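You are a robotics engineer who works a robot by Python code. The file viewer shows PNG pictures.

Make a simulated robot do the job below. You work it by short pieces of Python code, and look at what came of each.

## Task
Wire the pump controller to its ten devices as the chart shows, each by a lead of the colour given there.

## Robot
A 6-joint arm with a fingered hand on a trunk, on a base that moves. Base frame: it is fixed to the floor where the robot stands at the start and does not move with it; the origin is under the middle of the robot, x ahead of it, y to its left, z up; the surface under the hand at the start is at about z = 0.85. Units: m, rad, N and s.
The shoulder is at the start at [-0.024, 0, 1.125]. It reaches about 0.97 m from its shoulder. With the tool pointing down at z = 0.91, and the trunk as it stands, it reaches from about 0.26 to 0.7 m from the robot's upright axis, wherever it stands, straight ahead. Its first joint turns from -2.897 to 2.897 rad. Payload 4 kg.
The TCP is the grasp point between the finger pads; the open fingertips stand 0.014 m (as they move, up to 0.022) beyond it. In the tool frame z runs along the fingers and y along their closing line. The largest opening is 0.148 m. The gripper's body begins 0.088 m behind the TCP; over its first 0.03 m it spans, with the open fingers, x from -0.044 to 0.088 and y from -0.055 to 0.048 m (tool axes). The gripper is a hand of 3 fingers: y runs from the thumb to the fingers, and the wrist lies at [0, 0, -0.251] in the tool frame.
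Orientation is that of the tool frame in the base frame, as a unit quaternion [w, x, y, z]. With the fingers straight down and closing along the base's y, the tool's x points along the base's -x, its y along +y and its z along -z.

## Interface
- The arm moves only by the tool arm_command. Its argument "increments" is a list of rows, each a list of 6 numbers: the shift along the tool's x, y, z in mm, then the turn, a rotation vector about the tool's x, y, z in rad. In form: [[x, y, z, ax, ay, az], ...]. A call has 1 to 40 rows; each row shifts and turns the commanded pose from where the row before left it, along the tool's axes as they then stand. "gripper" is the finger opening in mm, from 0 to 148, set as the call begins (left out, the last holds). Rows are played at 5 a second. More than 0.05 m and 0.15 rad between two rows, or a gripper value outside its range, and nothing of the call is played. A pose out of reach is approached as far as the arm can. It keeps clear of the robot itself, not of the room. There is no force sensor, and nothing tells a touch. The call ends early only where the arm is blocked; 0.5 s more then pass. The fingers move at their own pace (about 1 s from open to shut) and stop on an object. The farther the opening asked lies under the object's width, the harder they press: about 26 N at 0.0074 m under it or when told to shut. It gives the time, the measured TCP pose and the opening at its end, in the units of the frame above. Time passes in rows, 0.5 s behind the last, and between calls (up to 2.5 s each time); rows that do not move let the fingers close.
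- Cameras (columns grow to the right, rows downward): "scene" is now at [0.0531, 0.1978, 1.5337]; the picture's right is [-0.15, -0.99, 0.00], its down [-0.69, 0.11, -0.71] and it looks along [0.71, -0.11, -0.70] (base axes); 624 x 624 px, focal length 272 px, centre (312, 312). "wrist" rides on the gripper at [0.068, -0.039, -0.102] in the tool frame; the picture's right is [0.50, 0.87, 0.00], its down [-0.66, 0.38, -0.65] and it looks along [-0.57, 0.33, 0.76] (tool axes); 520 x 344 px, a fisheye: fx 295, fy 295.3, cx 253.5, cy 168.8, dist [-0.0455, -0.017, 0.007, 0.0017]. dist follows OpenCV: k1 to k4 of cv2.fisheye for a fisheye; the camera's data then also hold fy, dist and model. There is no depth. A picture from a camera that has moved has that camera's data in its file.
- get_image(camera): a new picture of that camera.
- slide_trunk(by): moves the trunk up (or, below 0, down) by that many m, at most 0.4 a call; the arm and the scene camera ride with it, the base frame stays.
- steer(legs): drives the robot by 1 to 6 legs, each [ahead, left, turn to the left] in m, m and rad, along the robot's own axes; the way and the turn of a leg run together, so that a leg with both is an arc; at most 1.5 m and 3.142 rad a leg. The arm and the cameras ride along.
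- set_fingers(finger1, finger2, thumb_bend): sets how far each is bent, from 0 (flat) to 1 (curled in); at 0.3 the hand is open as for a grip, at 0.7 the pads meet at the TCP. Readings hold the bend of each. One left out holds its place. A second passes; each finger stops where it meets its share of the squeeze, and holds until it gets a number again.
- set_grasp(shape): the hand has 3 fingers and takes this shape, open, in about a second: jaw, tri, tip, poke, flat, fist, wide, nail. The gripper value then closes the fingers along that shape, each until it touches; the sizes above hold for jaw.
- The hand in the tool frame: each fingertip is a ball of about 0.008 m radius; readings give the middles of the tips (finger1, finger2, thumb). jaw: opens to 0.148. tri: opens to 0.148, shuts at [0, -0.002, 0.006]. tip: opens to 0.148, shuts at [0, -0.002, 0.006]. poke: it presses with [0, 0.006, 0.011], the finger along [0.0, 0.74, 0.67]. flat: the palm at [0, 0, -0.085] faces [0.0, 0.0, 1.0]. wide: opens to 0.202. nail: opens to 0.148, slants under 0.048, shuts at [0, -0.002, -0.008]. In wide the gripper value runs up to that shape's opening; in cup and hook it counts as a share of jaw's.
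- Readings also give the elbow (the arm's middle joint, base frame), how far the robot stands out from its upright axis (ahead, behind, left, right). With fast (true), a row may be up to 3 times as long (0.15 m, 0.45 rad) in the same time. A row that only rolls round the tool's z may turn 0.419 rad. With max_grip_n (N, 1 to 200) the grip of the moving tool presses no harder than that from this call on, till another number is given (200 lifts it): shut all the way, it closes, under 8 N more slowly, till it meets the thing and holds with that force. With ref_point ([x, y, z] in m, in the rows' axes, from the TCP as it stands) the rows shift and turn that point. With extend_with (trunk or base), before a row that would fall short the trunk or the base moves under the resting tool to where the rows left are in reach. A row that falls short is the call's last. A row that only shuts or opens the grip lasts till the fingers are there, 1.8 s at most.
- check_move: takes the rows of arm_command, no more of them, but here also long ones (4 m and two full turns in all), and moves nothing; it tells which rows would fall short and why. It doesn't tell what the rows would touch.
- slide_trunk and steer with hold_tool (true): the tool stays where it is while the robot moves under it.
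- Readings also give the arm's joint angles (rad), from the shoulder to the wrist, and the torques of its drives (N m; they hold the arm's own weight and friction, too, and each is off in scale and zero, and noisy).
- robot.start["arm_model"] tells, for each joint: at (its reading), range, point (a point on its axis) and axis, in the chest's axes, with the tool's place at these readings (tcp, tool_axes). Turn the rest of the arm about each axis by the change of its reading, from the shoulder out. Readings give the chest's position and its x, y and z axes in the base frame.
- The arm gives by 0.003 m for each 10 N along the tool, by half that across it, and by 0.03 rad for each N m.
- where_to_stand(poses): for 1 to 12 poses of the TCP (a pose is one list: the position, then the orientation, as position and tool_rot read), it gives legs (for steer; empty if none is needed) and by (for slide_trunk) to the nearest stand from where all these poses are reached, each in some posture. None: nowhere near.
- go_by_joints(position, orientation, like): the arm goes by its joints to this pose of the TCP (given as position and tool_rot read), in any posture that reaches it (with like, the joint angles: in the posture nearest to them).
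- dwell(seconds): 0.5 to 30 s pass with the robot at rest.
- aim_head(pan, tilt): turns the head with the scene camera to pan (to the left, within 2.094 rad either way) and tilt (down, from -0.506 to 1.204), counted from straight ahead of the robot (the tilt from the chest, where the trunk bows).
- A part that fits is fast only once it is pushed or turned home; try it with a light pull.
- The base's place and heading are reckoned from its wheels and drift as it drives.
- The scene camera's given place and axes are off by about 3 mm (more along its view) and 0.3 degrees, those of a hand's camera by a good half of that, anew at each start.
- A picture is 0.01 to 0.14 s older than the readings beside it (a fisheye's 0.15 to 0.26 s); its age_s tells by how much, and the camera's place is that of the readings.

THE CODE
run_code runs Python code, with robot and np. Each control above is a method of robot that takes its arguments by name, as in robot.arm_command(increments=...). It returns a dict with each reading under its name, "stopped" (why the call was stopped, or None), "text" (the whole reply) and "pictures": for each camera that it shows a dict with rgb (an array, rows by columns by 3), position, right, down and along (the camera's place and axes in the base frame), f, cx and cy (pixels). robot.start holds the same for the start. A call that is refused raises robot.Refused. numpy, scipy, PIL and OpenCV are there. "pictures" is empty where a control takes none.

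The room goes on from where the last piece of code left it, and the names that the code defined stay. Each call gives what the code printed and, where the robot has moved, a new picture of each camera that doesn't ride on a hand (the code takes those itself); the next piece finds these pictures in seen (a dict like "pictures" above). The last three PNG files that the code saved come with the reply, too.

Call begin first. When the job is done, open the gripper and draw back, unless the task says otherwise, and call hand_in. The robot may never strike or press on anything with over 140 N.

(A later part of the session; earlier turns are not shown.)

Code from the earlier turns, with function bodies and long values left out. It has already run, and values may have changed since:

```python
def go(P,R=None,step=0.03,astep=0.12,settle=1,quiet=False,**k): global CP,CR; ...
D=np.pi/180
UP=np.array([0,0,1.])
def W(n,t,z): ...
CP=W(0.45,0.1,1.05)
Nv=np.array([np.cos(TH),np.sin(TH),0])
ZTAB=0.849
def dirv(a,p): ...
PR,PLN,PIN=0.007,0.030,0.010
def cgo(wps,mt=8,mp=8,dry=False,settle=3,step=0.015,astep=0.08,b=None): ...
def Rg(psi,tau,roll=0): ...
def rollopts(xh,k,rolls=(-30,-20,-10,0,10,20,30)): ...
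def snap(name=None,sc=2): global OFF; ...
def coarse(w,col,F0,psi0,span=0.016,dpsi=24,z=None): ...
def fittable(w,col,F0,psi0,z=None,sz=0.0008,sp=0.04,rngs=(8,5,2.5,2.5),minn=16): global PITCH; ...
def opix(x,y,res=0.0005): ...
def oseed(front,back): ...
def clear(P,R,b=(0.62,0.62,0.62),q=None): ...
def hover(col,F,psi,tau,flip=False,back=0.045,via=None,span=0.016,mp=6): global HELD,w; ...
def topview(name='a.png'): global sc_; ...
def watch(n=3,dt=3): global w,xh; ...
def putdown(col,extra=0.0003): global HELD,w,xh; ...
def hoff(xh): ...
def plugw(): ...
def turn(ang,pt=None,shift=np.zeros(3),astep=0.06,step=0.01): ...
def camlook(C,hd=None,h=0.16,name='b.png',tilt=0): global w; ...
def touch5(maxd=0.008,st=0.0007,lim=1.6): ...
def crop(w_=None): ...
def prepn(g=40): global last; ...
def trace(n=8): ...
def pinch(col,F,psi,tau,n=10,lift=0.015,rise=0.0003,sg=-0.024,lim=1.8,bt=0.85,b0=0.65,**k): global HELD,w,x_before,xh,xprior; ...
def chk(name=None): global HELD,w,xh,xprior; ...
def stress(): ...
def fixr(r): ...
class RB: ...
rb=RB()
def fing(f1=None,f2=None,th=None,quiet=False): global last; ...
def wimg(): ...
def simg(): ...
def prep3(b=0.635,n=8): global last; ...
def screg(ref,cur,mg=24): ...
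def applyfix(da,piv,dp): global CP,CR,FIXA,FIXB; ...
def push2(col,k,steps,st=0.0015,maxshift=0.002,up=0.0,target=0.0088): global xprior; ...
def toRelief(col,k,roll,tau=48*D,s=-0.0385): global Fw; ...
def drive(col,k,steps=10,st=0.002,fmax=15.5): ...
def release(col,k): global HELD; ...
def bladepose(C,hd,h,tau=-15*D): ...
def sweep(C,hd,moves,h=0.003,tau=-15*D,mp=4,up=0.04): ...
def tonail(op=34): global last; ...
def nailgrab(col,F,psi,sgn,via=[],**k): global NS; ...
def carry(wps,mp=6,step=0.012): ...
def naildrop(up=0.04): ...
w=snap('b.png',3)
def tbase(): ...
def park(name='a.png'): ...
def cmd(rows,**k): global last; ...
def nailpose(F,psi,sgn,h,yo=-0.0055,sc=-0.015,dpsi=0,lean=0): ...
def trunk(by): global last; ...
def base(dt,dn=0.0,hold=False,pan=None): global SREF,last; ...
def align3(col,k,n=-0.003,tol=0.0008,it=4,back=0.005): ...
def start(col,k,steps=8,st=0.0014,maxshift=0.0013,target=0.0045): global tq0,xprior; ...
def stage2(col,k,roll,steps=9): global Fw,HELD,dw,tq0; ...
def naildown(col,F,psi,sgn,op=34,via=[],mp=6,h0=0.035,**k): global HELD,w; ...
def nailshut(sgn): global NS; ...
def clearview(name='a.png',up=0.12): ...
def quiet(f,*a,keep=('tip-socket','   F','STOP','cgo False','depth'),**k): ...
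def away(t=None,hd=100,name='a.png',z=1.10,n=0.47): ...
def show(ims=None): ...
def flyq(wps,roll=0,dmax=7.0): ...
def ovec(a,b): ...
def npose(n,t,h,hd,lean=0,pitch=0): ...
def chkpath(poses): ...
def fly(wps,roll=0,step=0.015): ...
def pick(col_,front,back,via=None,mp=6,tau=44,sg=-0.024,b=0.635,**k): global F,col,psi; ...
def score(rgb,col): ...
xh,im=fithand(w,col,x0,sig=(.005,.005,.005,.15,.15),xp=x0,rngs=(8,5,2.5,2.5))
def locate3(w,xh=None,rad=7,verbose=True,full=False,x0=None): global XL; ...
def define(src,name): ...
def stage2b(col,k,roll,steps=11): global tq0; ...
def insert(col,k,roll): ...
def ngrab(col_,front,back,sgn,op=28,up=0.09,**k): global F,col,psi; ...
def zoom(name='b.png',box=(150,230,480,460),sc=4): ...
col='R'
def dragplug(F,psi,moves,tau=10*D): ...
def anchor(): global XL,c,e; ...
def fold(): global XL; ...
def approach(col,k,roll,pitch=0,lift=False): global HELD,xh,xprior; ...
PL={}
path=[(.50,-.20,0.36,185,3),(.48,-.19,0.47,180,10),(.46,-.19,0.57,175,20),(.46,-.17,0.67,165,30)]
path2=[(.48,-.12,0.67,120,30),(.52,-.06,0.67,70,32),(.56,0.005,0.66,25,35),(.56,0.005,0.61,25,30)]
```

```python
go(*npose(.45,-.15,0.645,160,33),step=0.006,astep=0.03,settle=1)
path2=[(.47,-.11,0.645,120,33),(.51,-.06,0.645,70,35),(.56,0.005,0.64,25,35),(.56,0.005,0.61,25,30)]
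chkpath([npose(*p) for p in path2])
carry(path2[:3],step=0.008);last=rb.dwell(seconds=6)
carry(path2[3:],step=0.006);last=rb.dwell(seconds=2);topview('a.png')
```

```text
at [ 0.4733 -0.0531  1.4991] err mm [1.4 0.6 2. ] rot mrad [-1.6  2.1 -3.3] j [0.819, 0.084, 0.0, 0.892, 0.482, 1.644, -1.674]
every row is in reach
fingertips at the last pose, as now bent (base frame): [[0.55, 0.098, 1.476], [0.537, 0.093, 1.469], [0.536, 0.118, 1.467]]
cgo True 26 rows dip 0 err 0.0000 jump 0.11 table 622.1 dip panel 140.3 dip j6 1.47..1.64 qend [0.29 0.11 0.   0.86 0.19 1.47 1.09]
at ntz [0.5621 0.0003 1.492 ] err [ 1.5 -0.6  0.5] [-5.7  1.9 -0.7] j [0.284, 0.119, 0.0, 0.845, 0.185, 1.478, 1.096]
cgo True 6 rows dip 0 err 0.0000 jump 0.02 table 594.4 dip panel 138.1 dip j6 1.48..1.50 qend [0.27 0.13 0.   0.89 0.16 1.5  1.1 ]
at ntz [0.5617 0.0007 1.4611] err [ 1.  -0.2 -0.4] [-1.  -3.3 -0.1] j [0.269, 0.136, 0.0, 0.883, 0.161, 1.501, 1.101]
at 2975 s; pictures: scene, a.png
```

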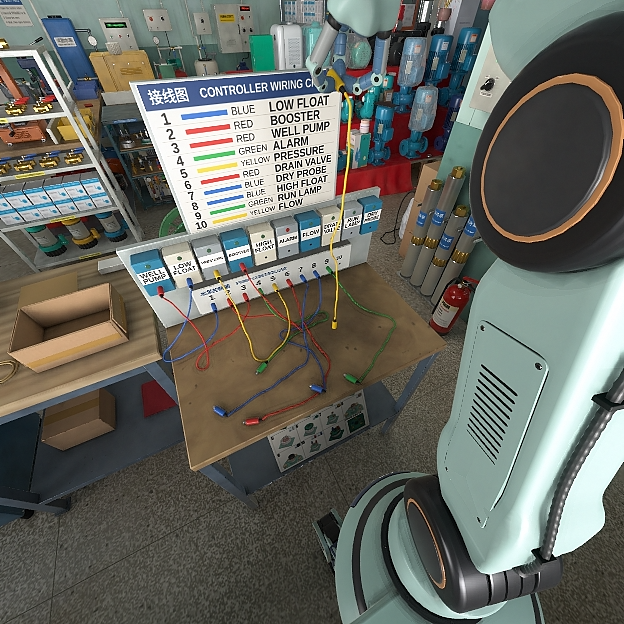

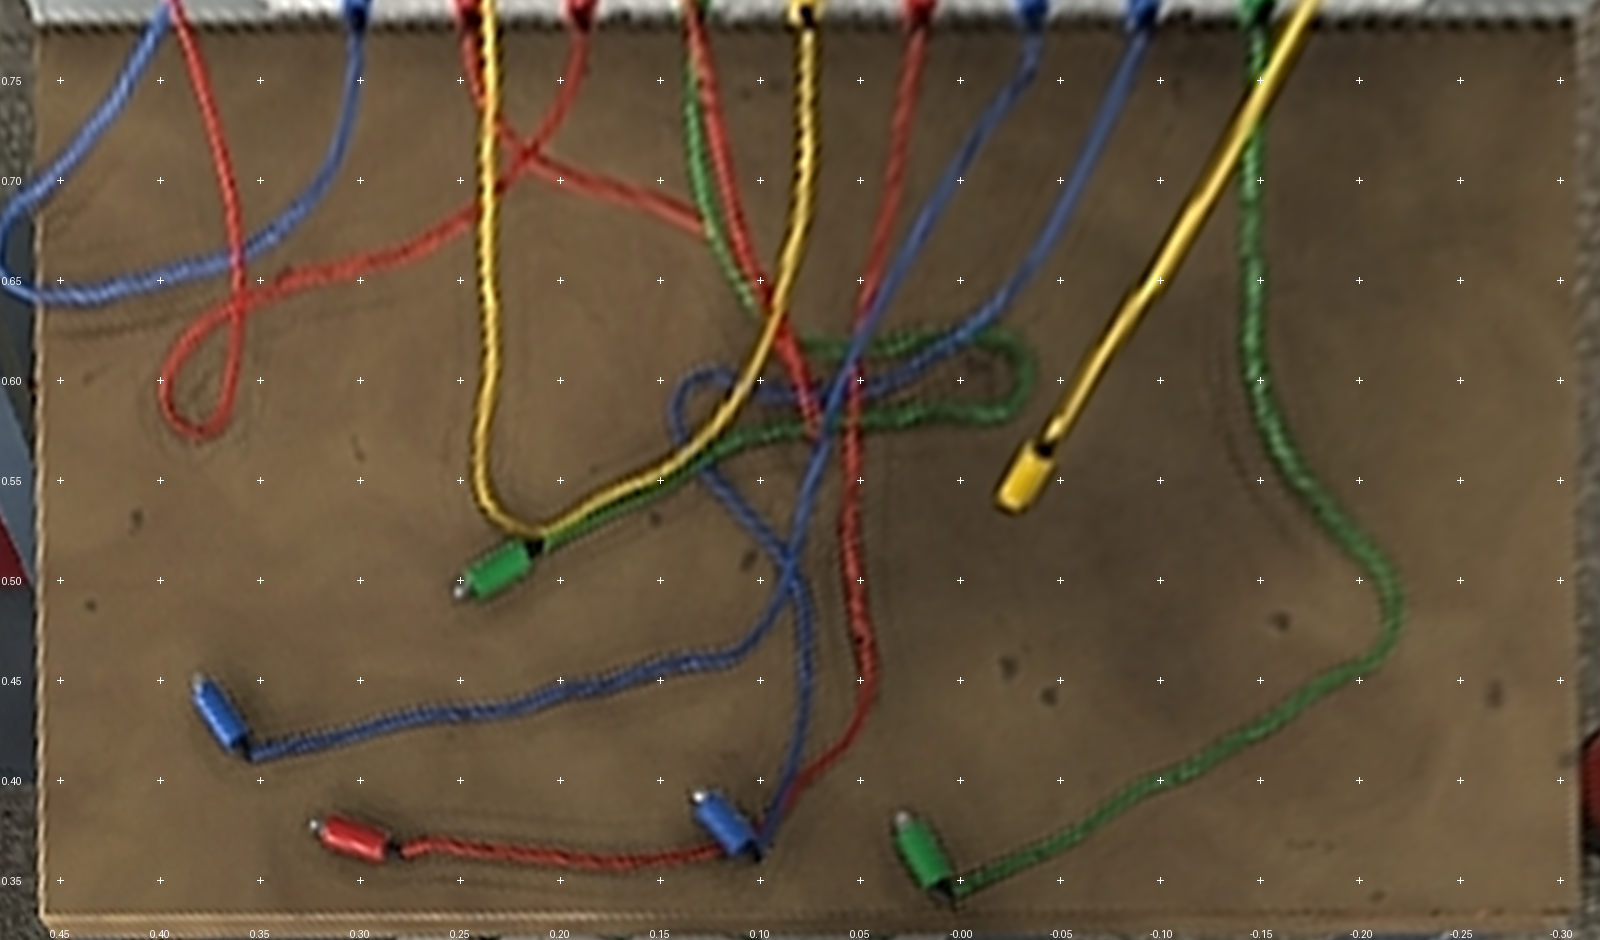

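```python
carry([(.555,0.0,0.59,25,27),(.545,-.025,0.57,25,24),(.52,-.07,0.53,20,18),(.49,-.14,0.46,15,12)],step=0.008);topview('b.png')
carry([(.48,-.19,0.37,10,6),(.50,-.23,0.27,10,0)],step=0.01);topview('a.png')
```

```text
cgo True 30 rows dip 0 err 0.0000 jump 0.03 table 451.9 dip panel 139.3 dip j6 1.47..1.53 qend [0.58 0.18 0.   1.22 0.18 1.47 0.93]
at ntz [ 0.4897 -0.1443  1.3125] err [-0.5 -0.4  1.4] [-7.5 -2.3  0.7] j [0.581, 0.178, 0.0, 1.222, 0.171, 1.468, 0.93]
cgo True 22 rows dip 0 err 0.0000 jump 0.02 table 268.5 dip panel 137.1 cam j6 1.28..1.46 qend [0.64 0.5  0.   1.27 0.07 1.28 0.94]
at ntz [ 0.5003 -0.2345  1.1211] err [ 0.5 -0.4  0.1] [-3.8 -2.4  5.3] j [0.639, 0.494, 0.0, 1.272, 0.066, 1.283, 0.937]
at 2988 s; pictures: scene, b.png, a.png
```

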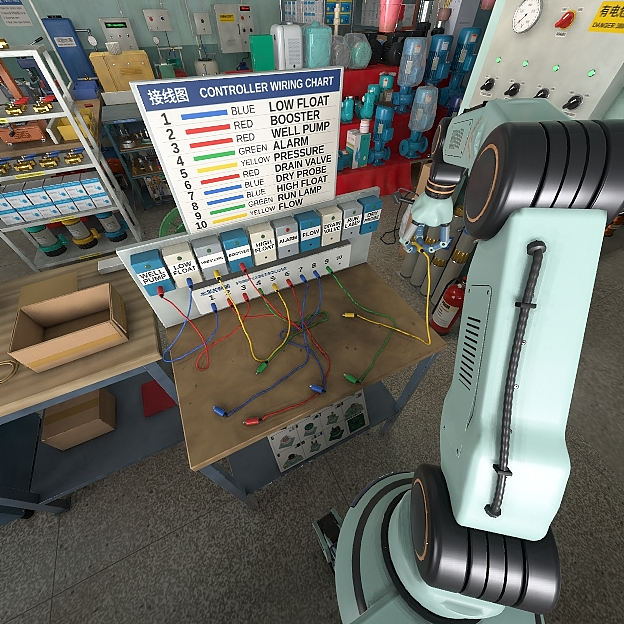

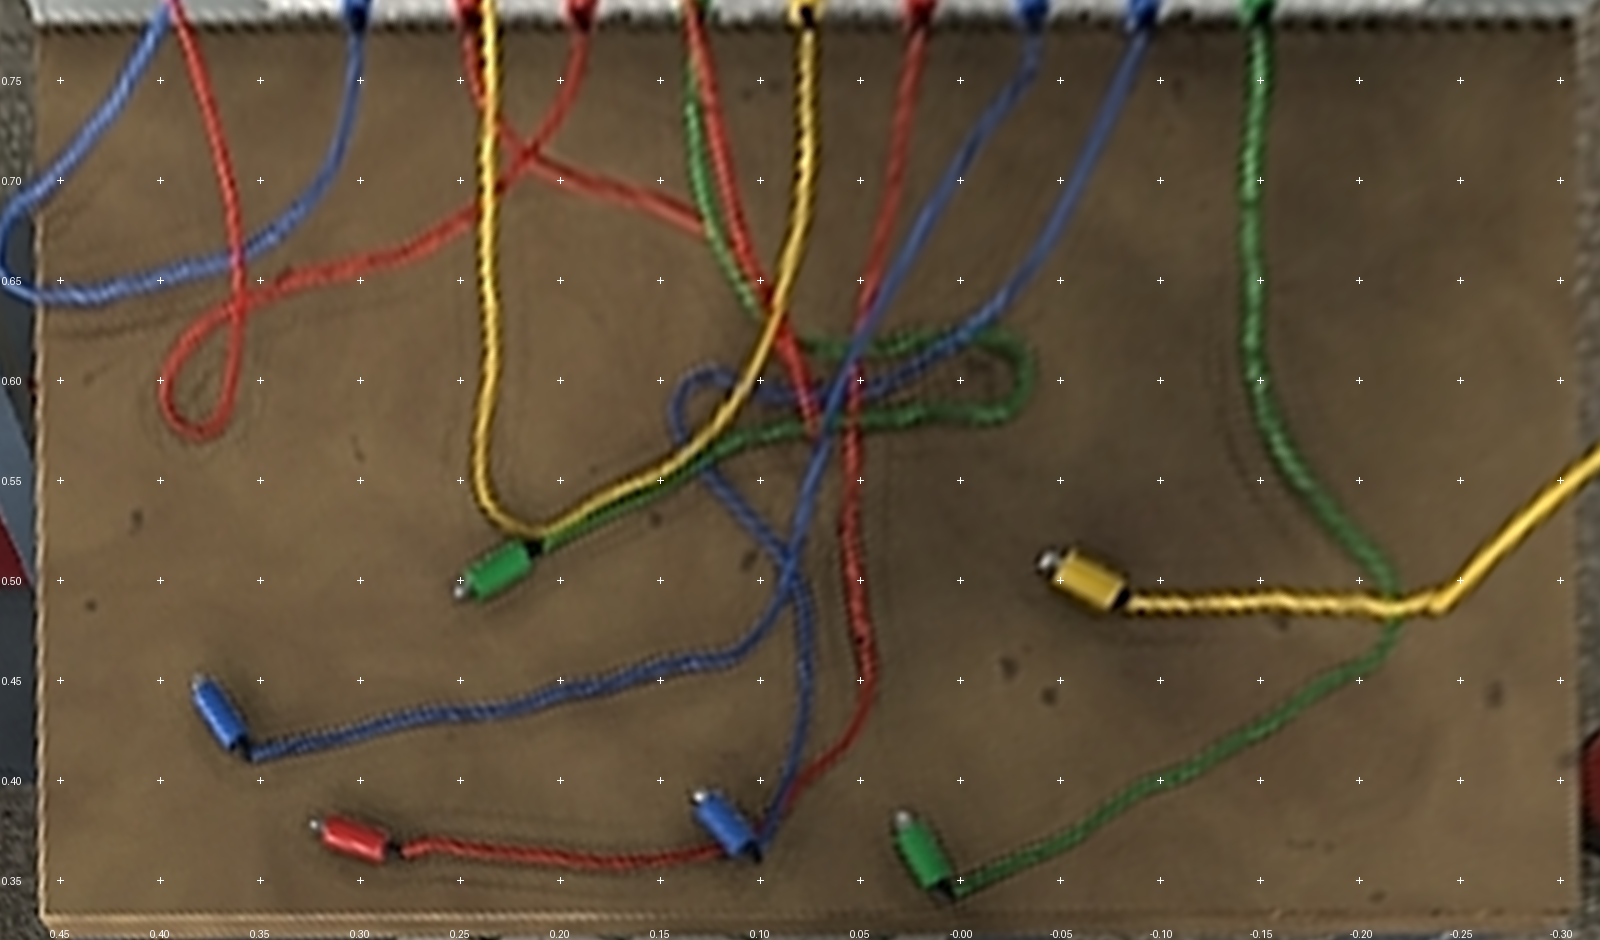

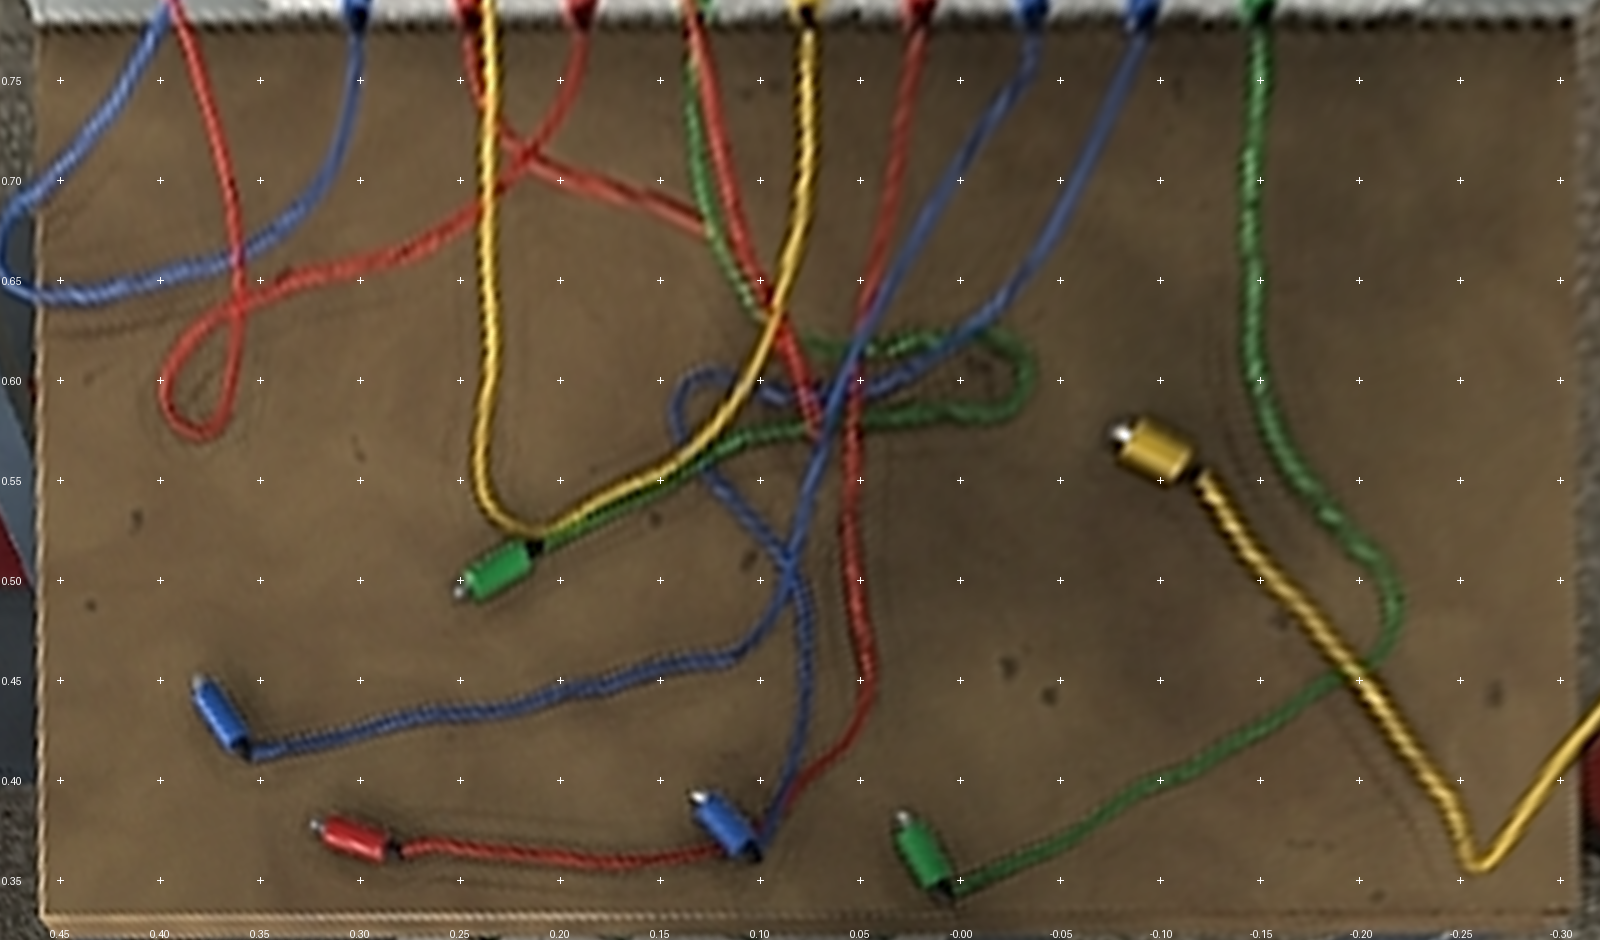

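```python
carry([(.55,-.23,0.21,12,0),(.585,-.22,0.16,15,0)],step=0.01);topview('b.png')
trunk(-0.10)
carry([(.595,-.225,0.09,18,0),(.595,-.225,0.04,20,0)],step=0.01);snap('c.png',3);topview('a.png')
```

```text
cgo True 15 rows dip 0 err 0.0000 jump 0.02 table 158.5 dip panel 55.6 cam j6 1.20..1.27 qend [0.53 0.78 0.   1.07 0.06 1.2  0.95]
at ntz [ 0.5852 -0.2247  1.0112] err [ 0.1 -0.7  0.2] [-3.4  9.6 -3.6] j [0.531, 0.787, 0.0, 1.052, 0.054, 1.21, 0.962]
[-0.191, 0.126] [-0.04434652590078643, 0.09214903309918665, 1.0464000000000004] [] [ 0.3 -0.8  0.2]
resync [ 0.6184 -0.1049  1.0119] [ 0.1 -1.9  1.4]
cgo True 14 rows dip 0 err 0.0000 jump 0.02 table 38.5 dip panel 48.0 cam j6 1.26..1.51 qend [0.52 0.84 0.   0.88 0.1  1.26 0.87]
at ntz [ 0.5974 -0.2297  0.8888] err [ 1.9 -0.4 -2.2] [ 0.4 -2.  -0. ] j [0.524, 0.848, 0.0, 0.871, 0.098, 1.265, 0.874]
at 3002 s; pictures: scene, b.png, c.png, a.png
```

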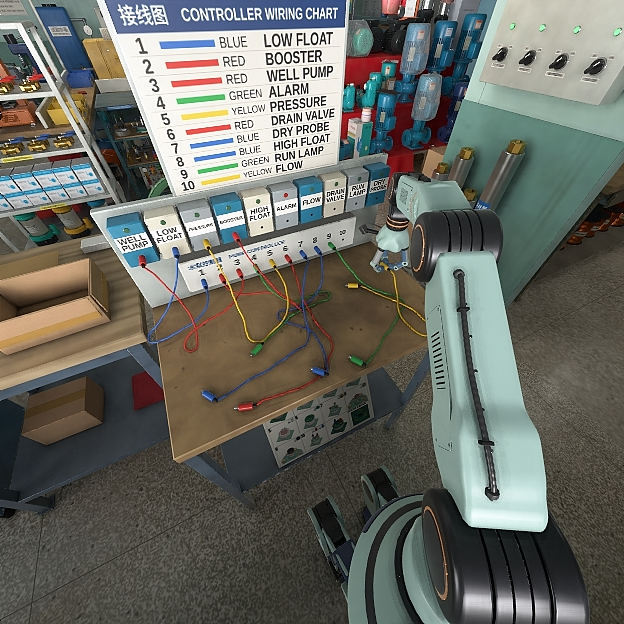

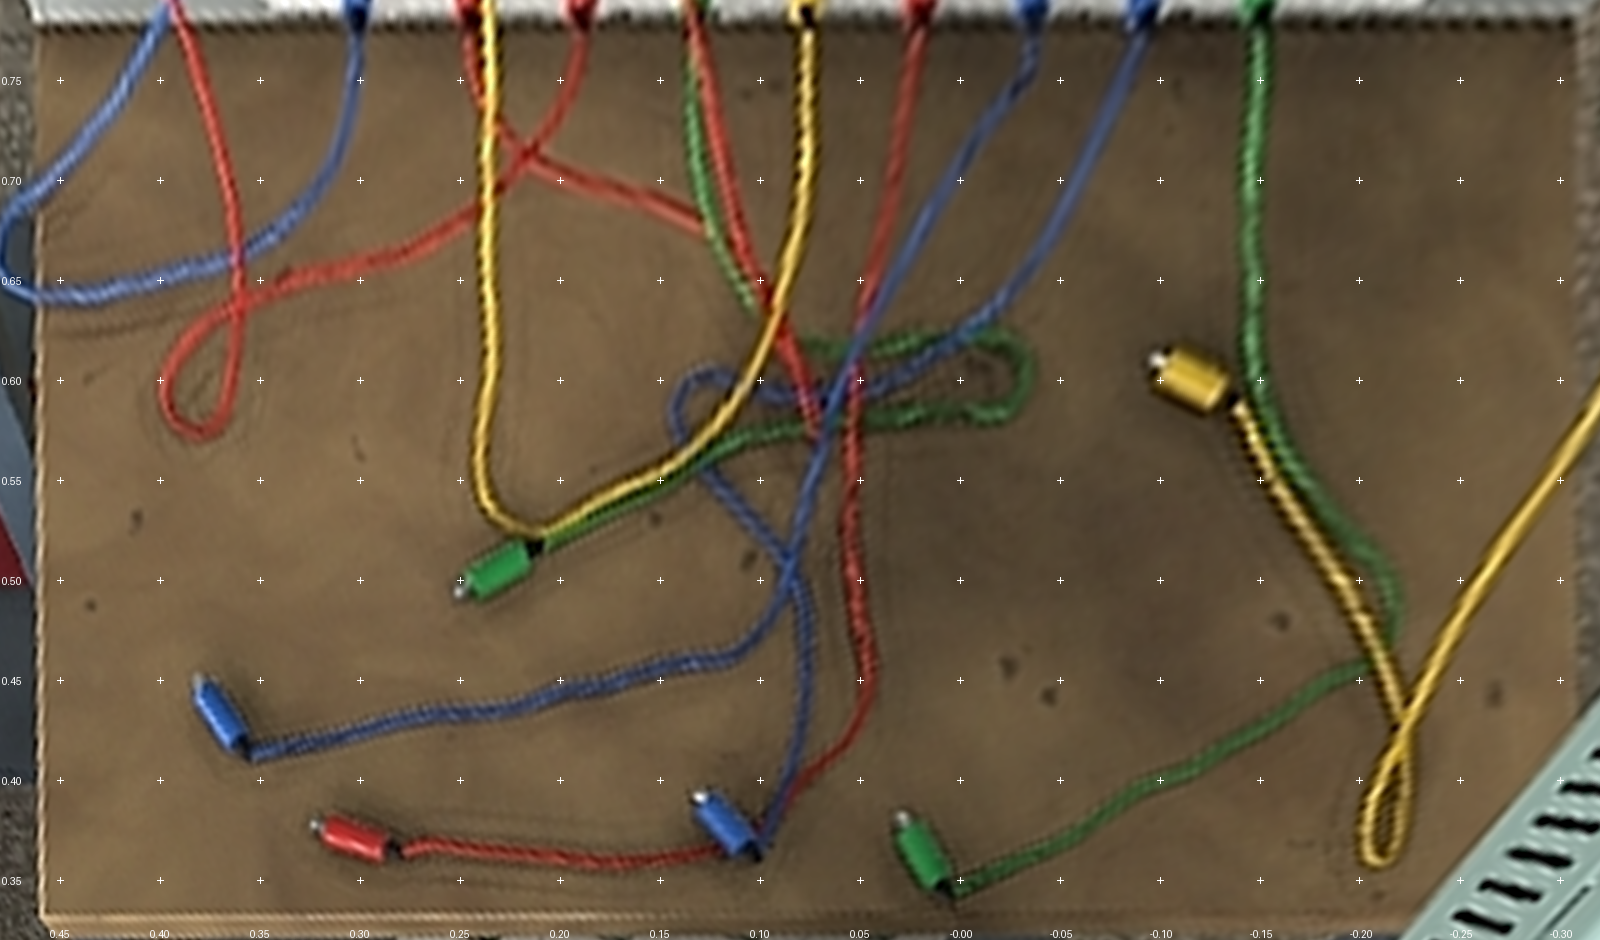

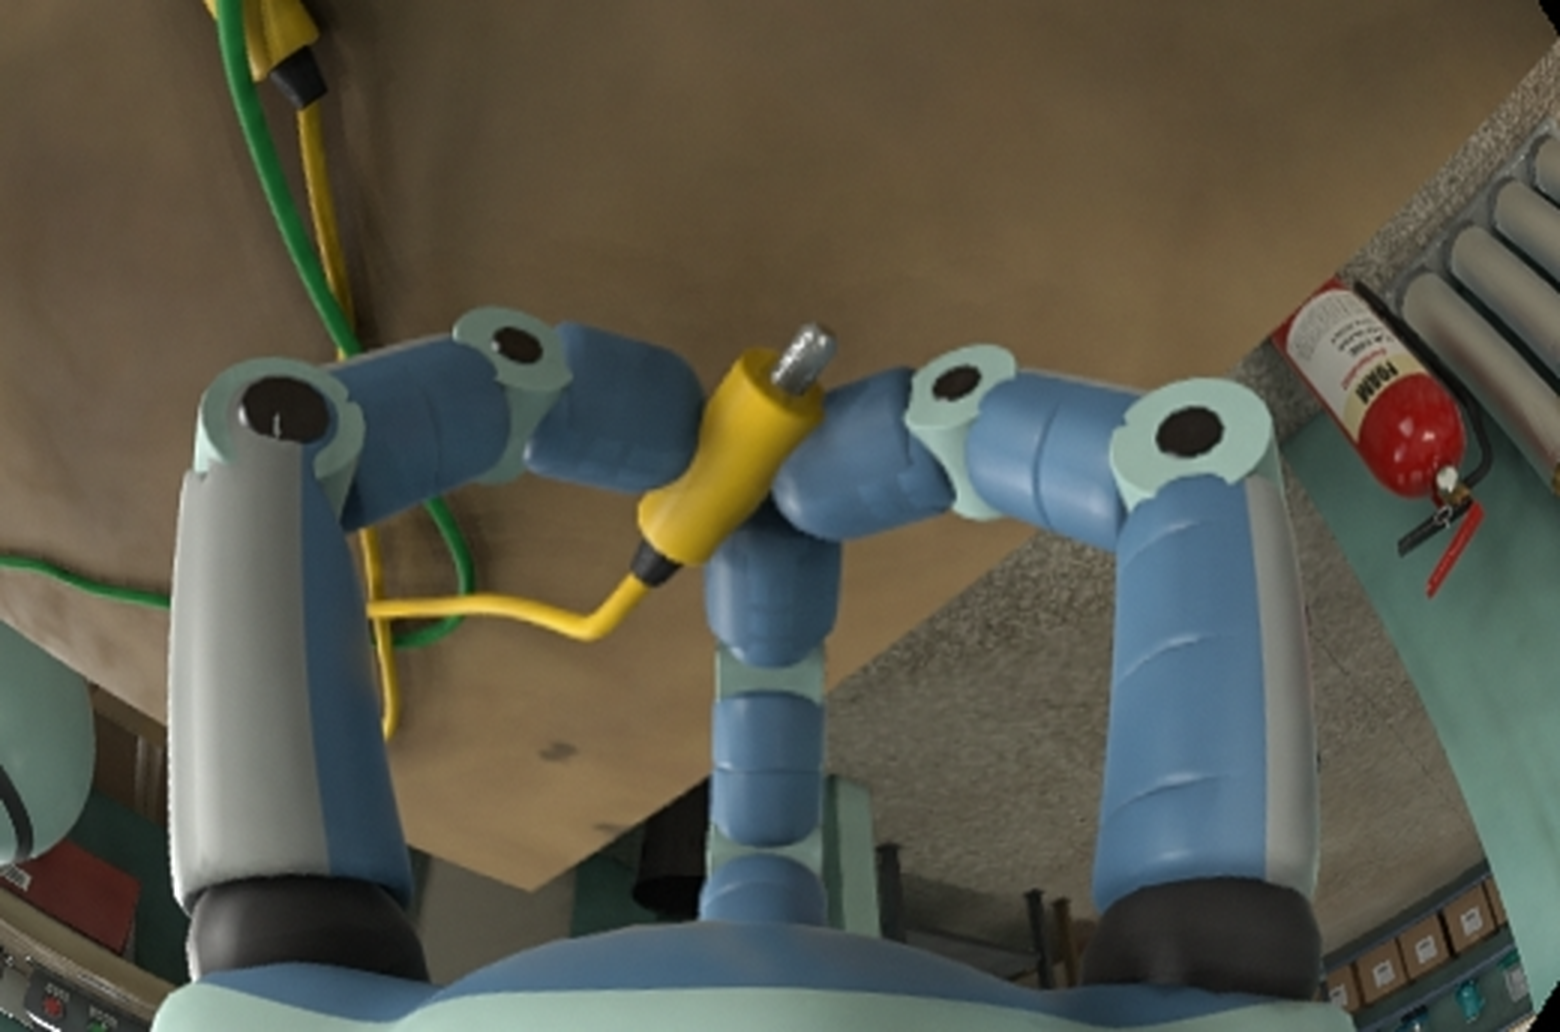

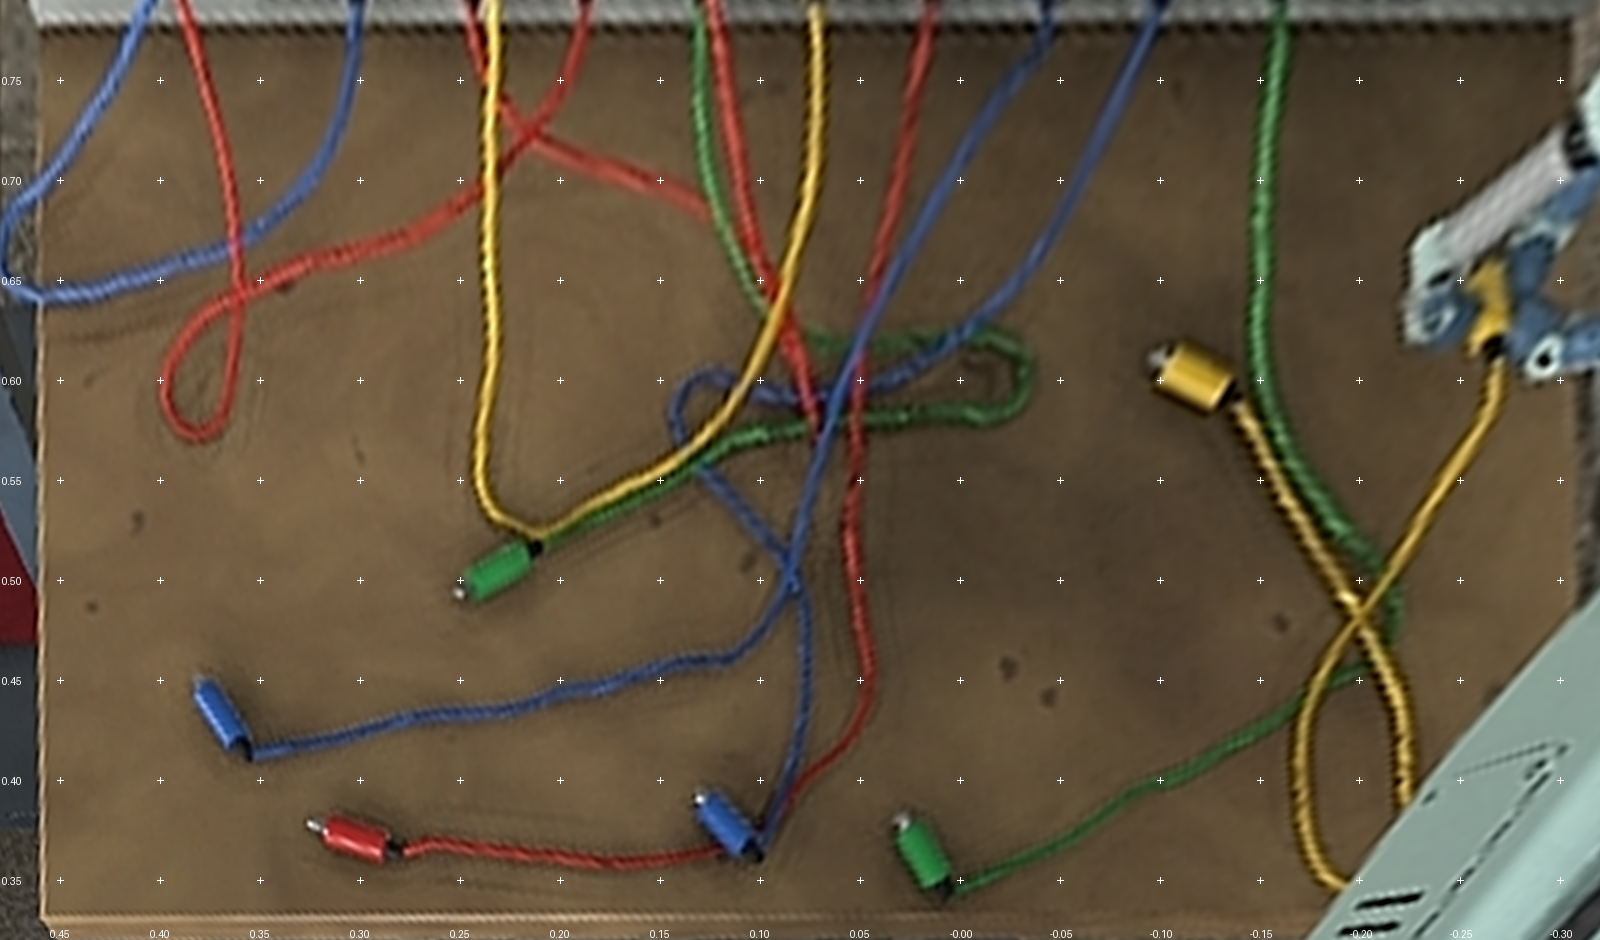

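```python
carry([(.59,-.225,0.012,20,0)],step=0.008)
naildrop(0.05)
F0=(W(.59,-0.227,ZTAB+PR)+0.015*dirv(18*D,0),18*D)
go(CP+0.05*UP-0.04*Nv,step=0.02,settle=0,quiet=True)
prep3()
pick('Y',F0,None,tau=45,sg=-0.025)
```

```text
cgo True 4 rows dip 0 err 0.0000 jump 0.03 table 10.5 dip panel 51.0 cam j6 1.19..1.24 qend [0.52 0.85 0.   0.95 0.1  1.19 0.87]
at ntz [ 0.5915 -0.2272  0.8612] err [ 0.5  1.9 -1.8] [ 0.4 -2.  -0. ] j [0.524, 0.848, 0.0, 0.953, 0.099, 1.183, 0.866]
   3016.7 [0.63, 0.63, 1.0] [[17.2, 9.9, 6.0], [-17.9, 10.5, 6.2], [-1.0, 27.6, -38.7]] [1.43, -22.79, 0.61, -7.4, 0.07, 0.04, 0.03]
[ 0.6049 -0.2253  0.856 ] 18.0
hover 
cgo True 18 rows dip 0 err 0.0000 jump 0.10 table 31.6 tip panel 94.2 cam j6 0.67..1.21 qend [0.78 0.57 0.   1.68 1.4  0.7  1.17]
coarse 0.72 moved 5.4 mm
fit ntz [ 0.6092 -0.2236  0.856 ] psi -8.7 pitch -3.7 {0: (48, -0.02), 1: (13, 0.06)}
pinch 
tips rel plug (along,left,up) f1,f2,th [[-26.8, -15.0, 17.0], [-22.3, 19.8, 16.5], [-69.5, 8.5, 34.8]]
tips rel plug (along,left,up) f1,f2,th [[-24.3, -16.6, 9.0], [-24.9, 18.4, 8.3], [-69.6, -0.7, 26.8]]
tips rel plug (along,left,up) f1,f2,th [[-22.5, -19.3, 5.0], [-27.6, 15.4, 4.4], [-68.5, -8.9, 24.0]]
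touch after 4.0 mm [ 1.22  1.03 -0.12] z 0.8681
tips rel plug (along,left,up) f1,f2,th [[-24.0, -15.5, 3.0], [-24.6, 15.1, 3.7], [-69.5, -1.2, 22.3]]
depth -2.7 h0 -4.3
[[12.0, 6.7, 4.4], [-11.8, 5.3, 5.3], [0.1, 28.1, -39.4]] [[-24.8, -12.4, -3.0], [-24.6, 11.4, -2.4], [-73.7, -3.3, 3.1]] tau 56.7 yaw 3.2
at 3038 s; pictures: scene, b.png, a.png
```

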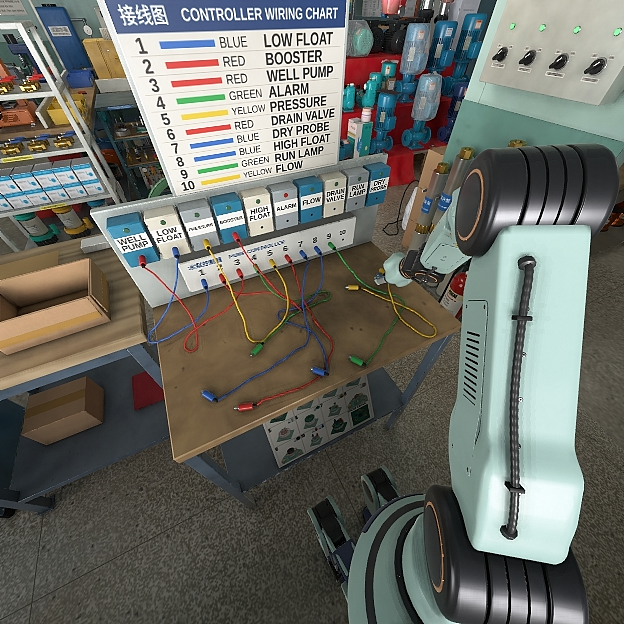

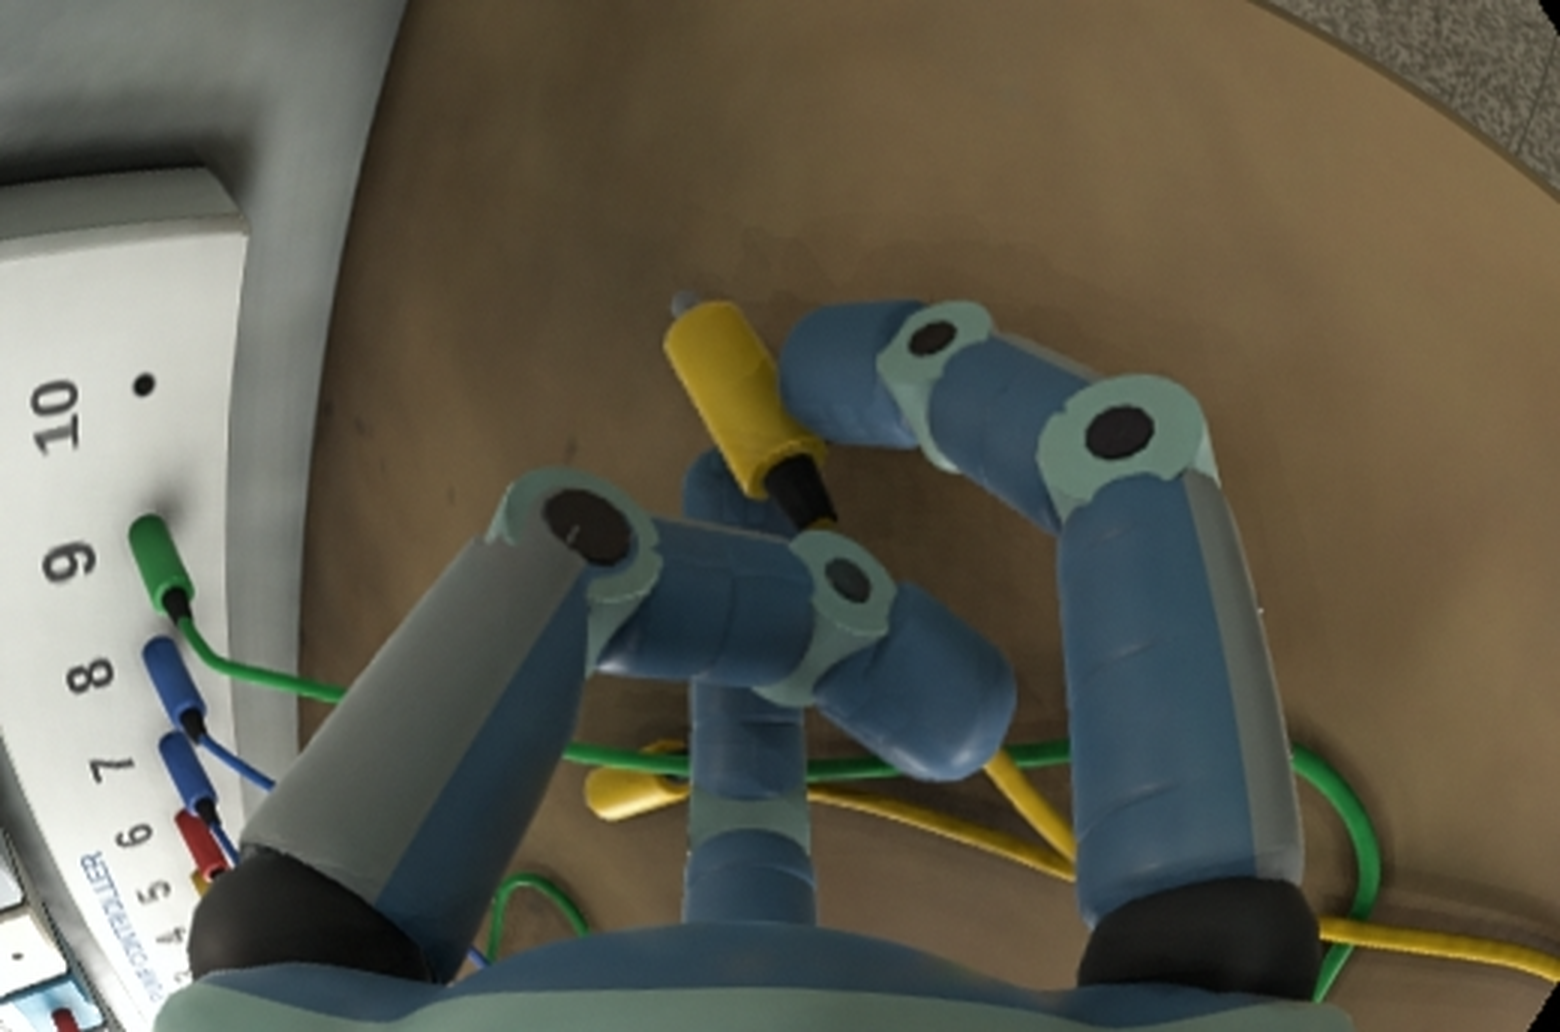

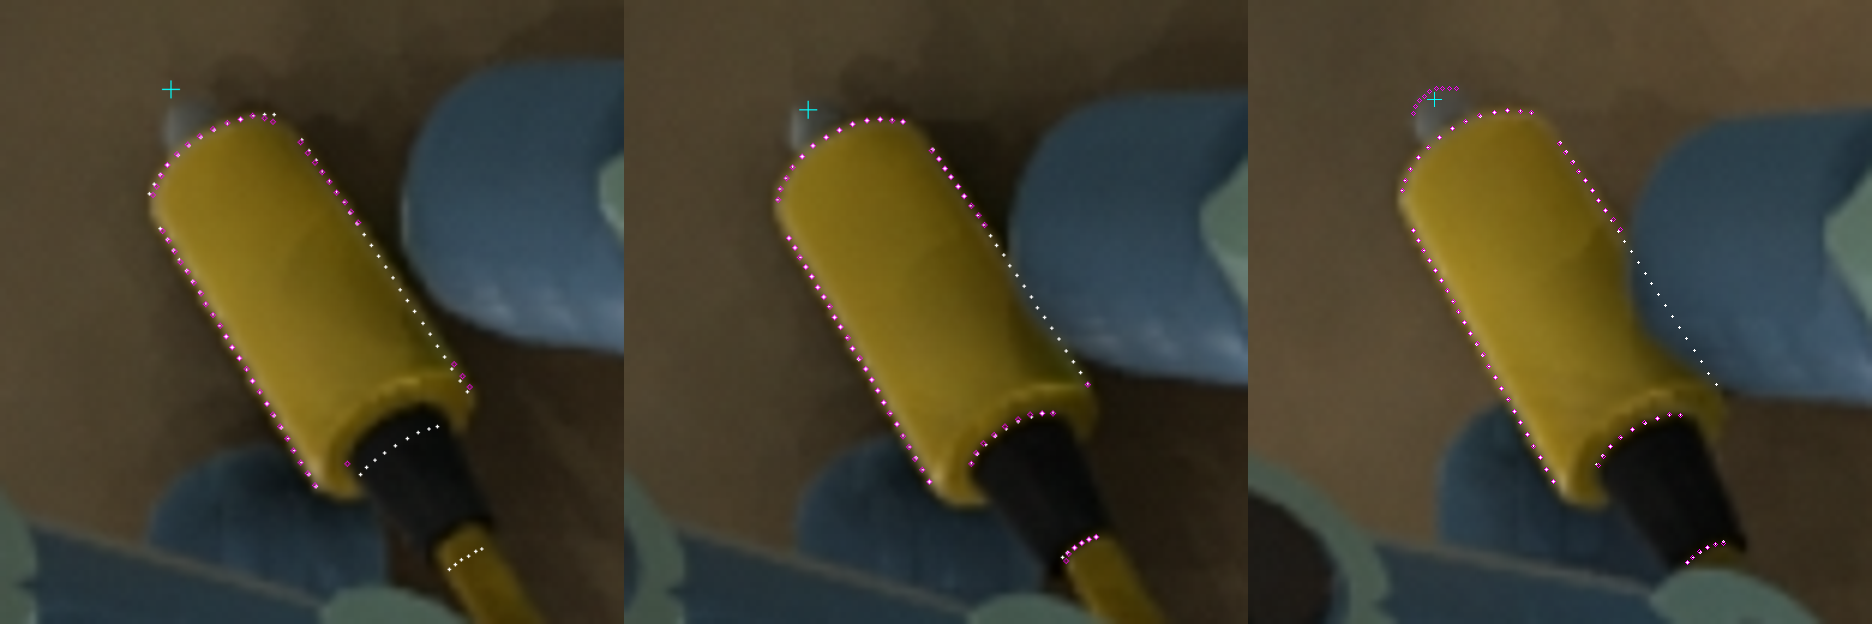

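```python
k=9;ROLL=7*D
rollopts(xh,k,(0,5,10,15,20))
flyq([(0.625,-0.21,0.91,0,-8)],roll=ROLL);show()
```

```text
9 0: j5 1.82 j6 0.51/0.57 j7 1.04 e0.000
   5: j5 1.76 j6 0.57/0.62 j7 1.17 e0.000
   10: j5 1.71 j6 0.63/0.68 j7 1.27 e0.000
   15: j5 1.68 j6 0.70/0.74 j7 1.37 e0.000
   20: j5 1.66 j6 0.76/0.80 j7 1.45 e0.000
fly 
   px [[233.8, 110.4], [256.1, 147.3]] tau 56.4 yaw 3.2 s -24.5 depth -3.0 corr -3.4 [[12.0, 6.7, 4.4], [-11.8, 5.3, 5.3]]
at 3039 s; pictures: scene, b.png
```

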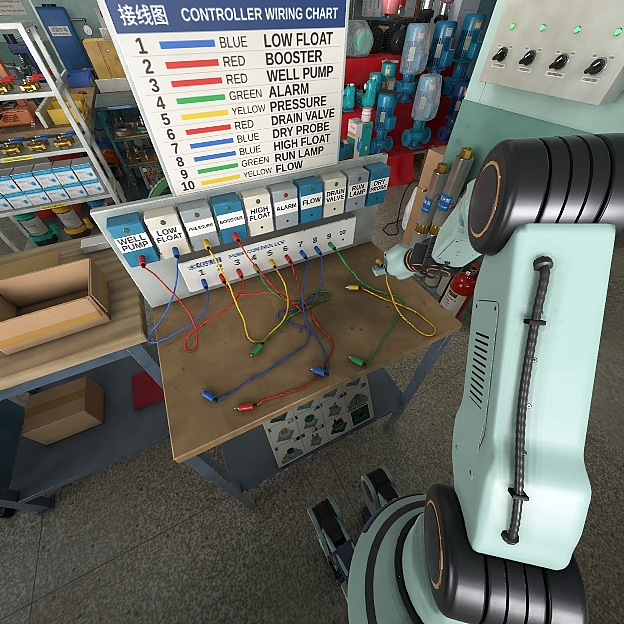

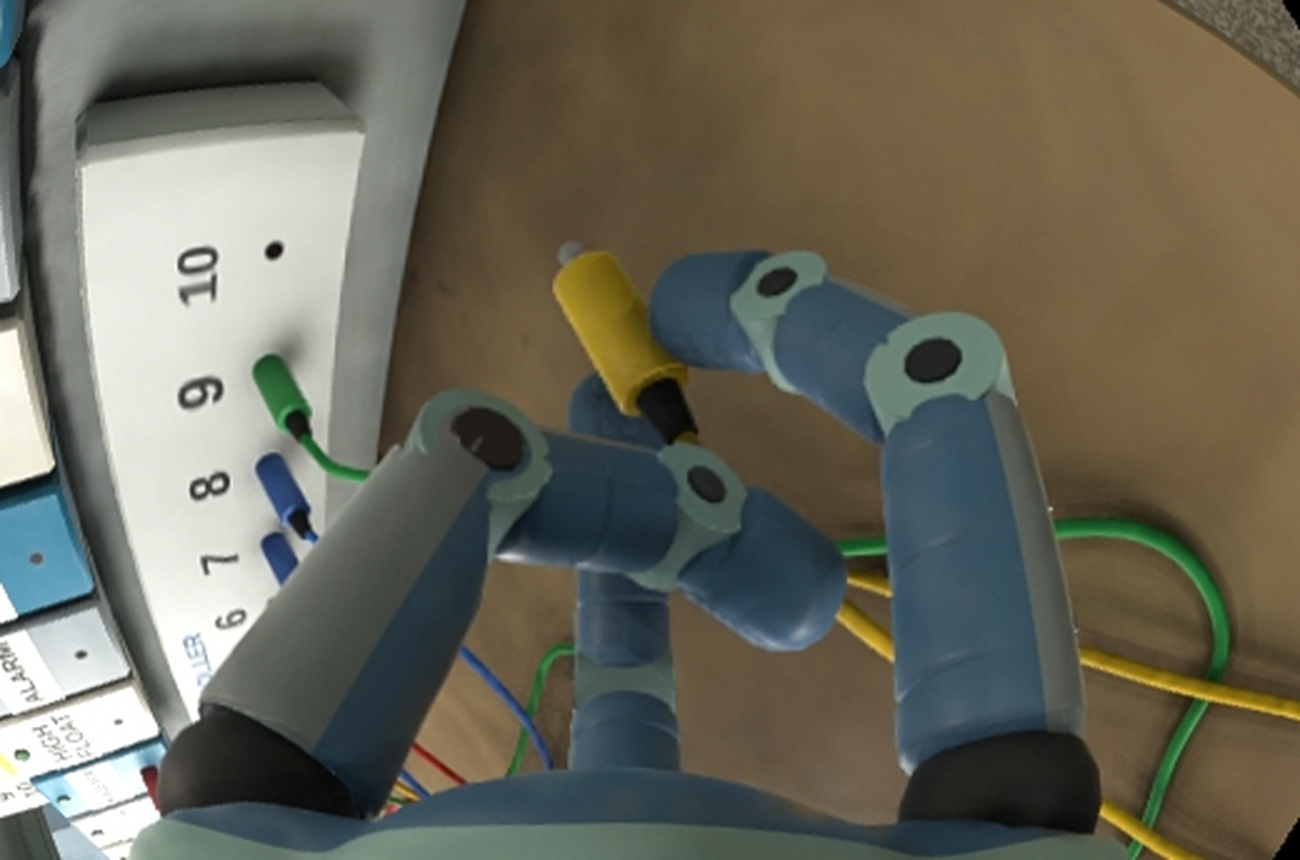

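```python
YB=1.0
flyq([(0.65,-0.17,0.935,8,-4),(0.68,-0.1484,0.936,11.5)],roll=ROLL)
show(quiet(approach,col,k,ROLL))
```

```text
fly 
   px [[234.0, 110.9], [256.0, 147.5]] tau 57.5 yaw 2.6 s -24.2 depth -3.4 corr -3.6 [[12.0, 6.7, 4.4], [-11.8, 5.3, 5.3]]
approach 
[-28.    2.   -1.6] axis yaw 0.3 pitch -0.6 | [-24.5, -12.1, -3.6 tau 57.7 yaw 2.6
[-13.8   0.1   1.5] axis yaw 1.0 pitch -0.7 | [-23.7, -11.3, -4.6 tau 58.5 yaw 2.0
at 3045 s; pictures: scene, a.png, b.png
```

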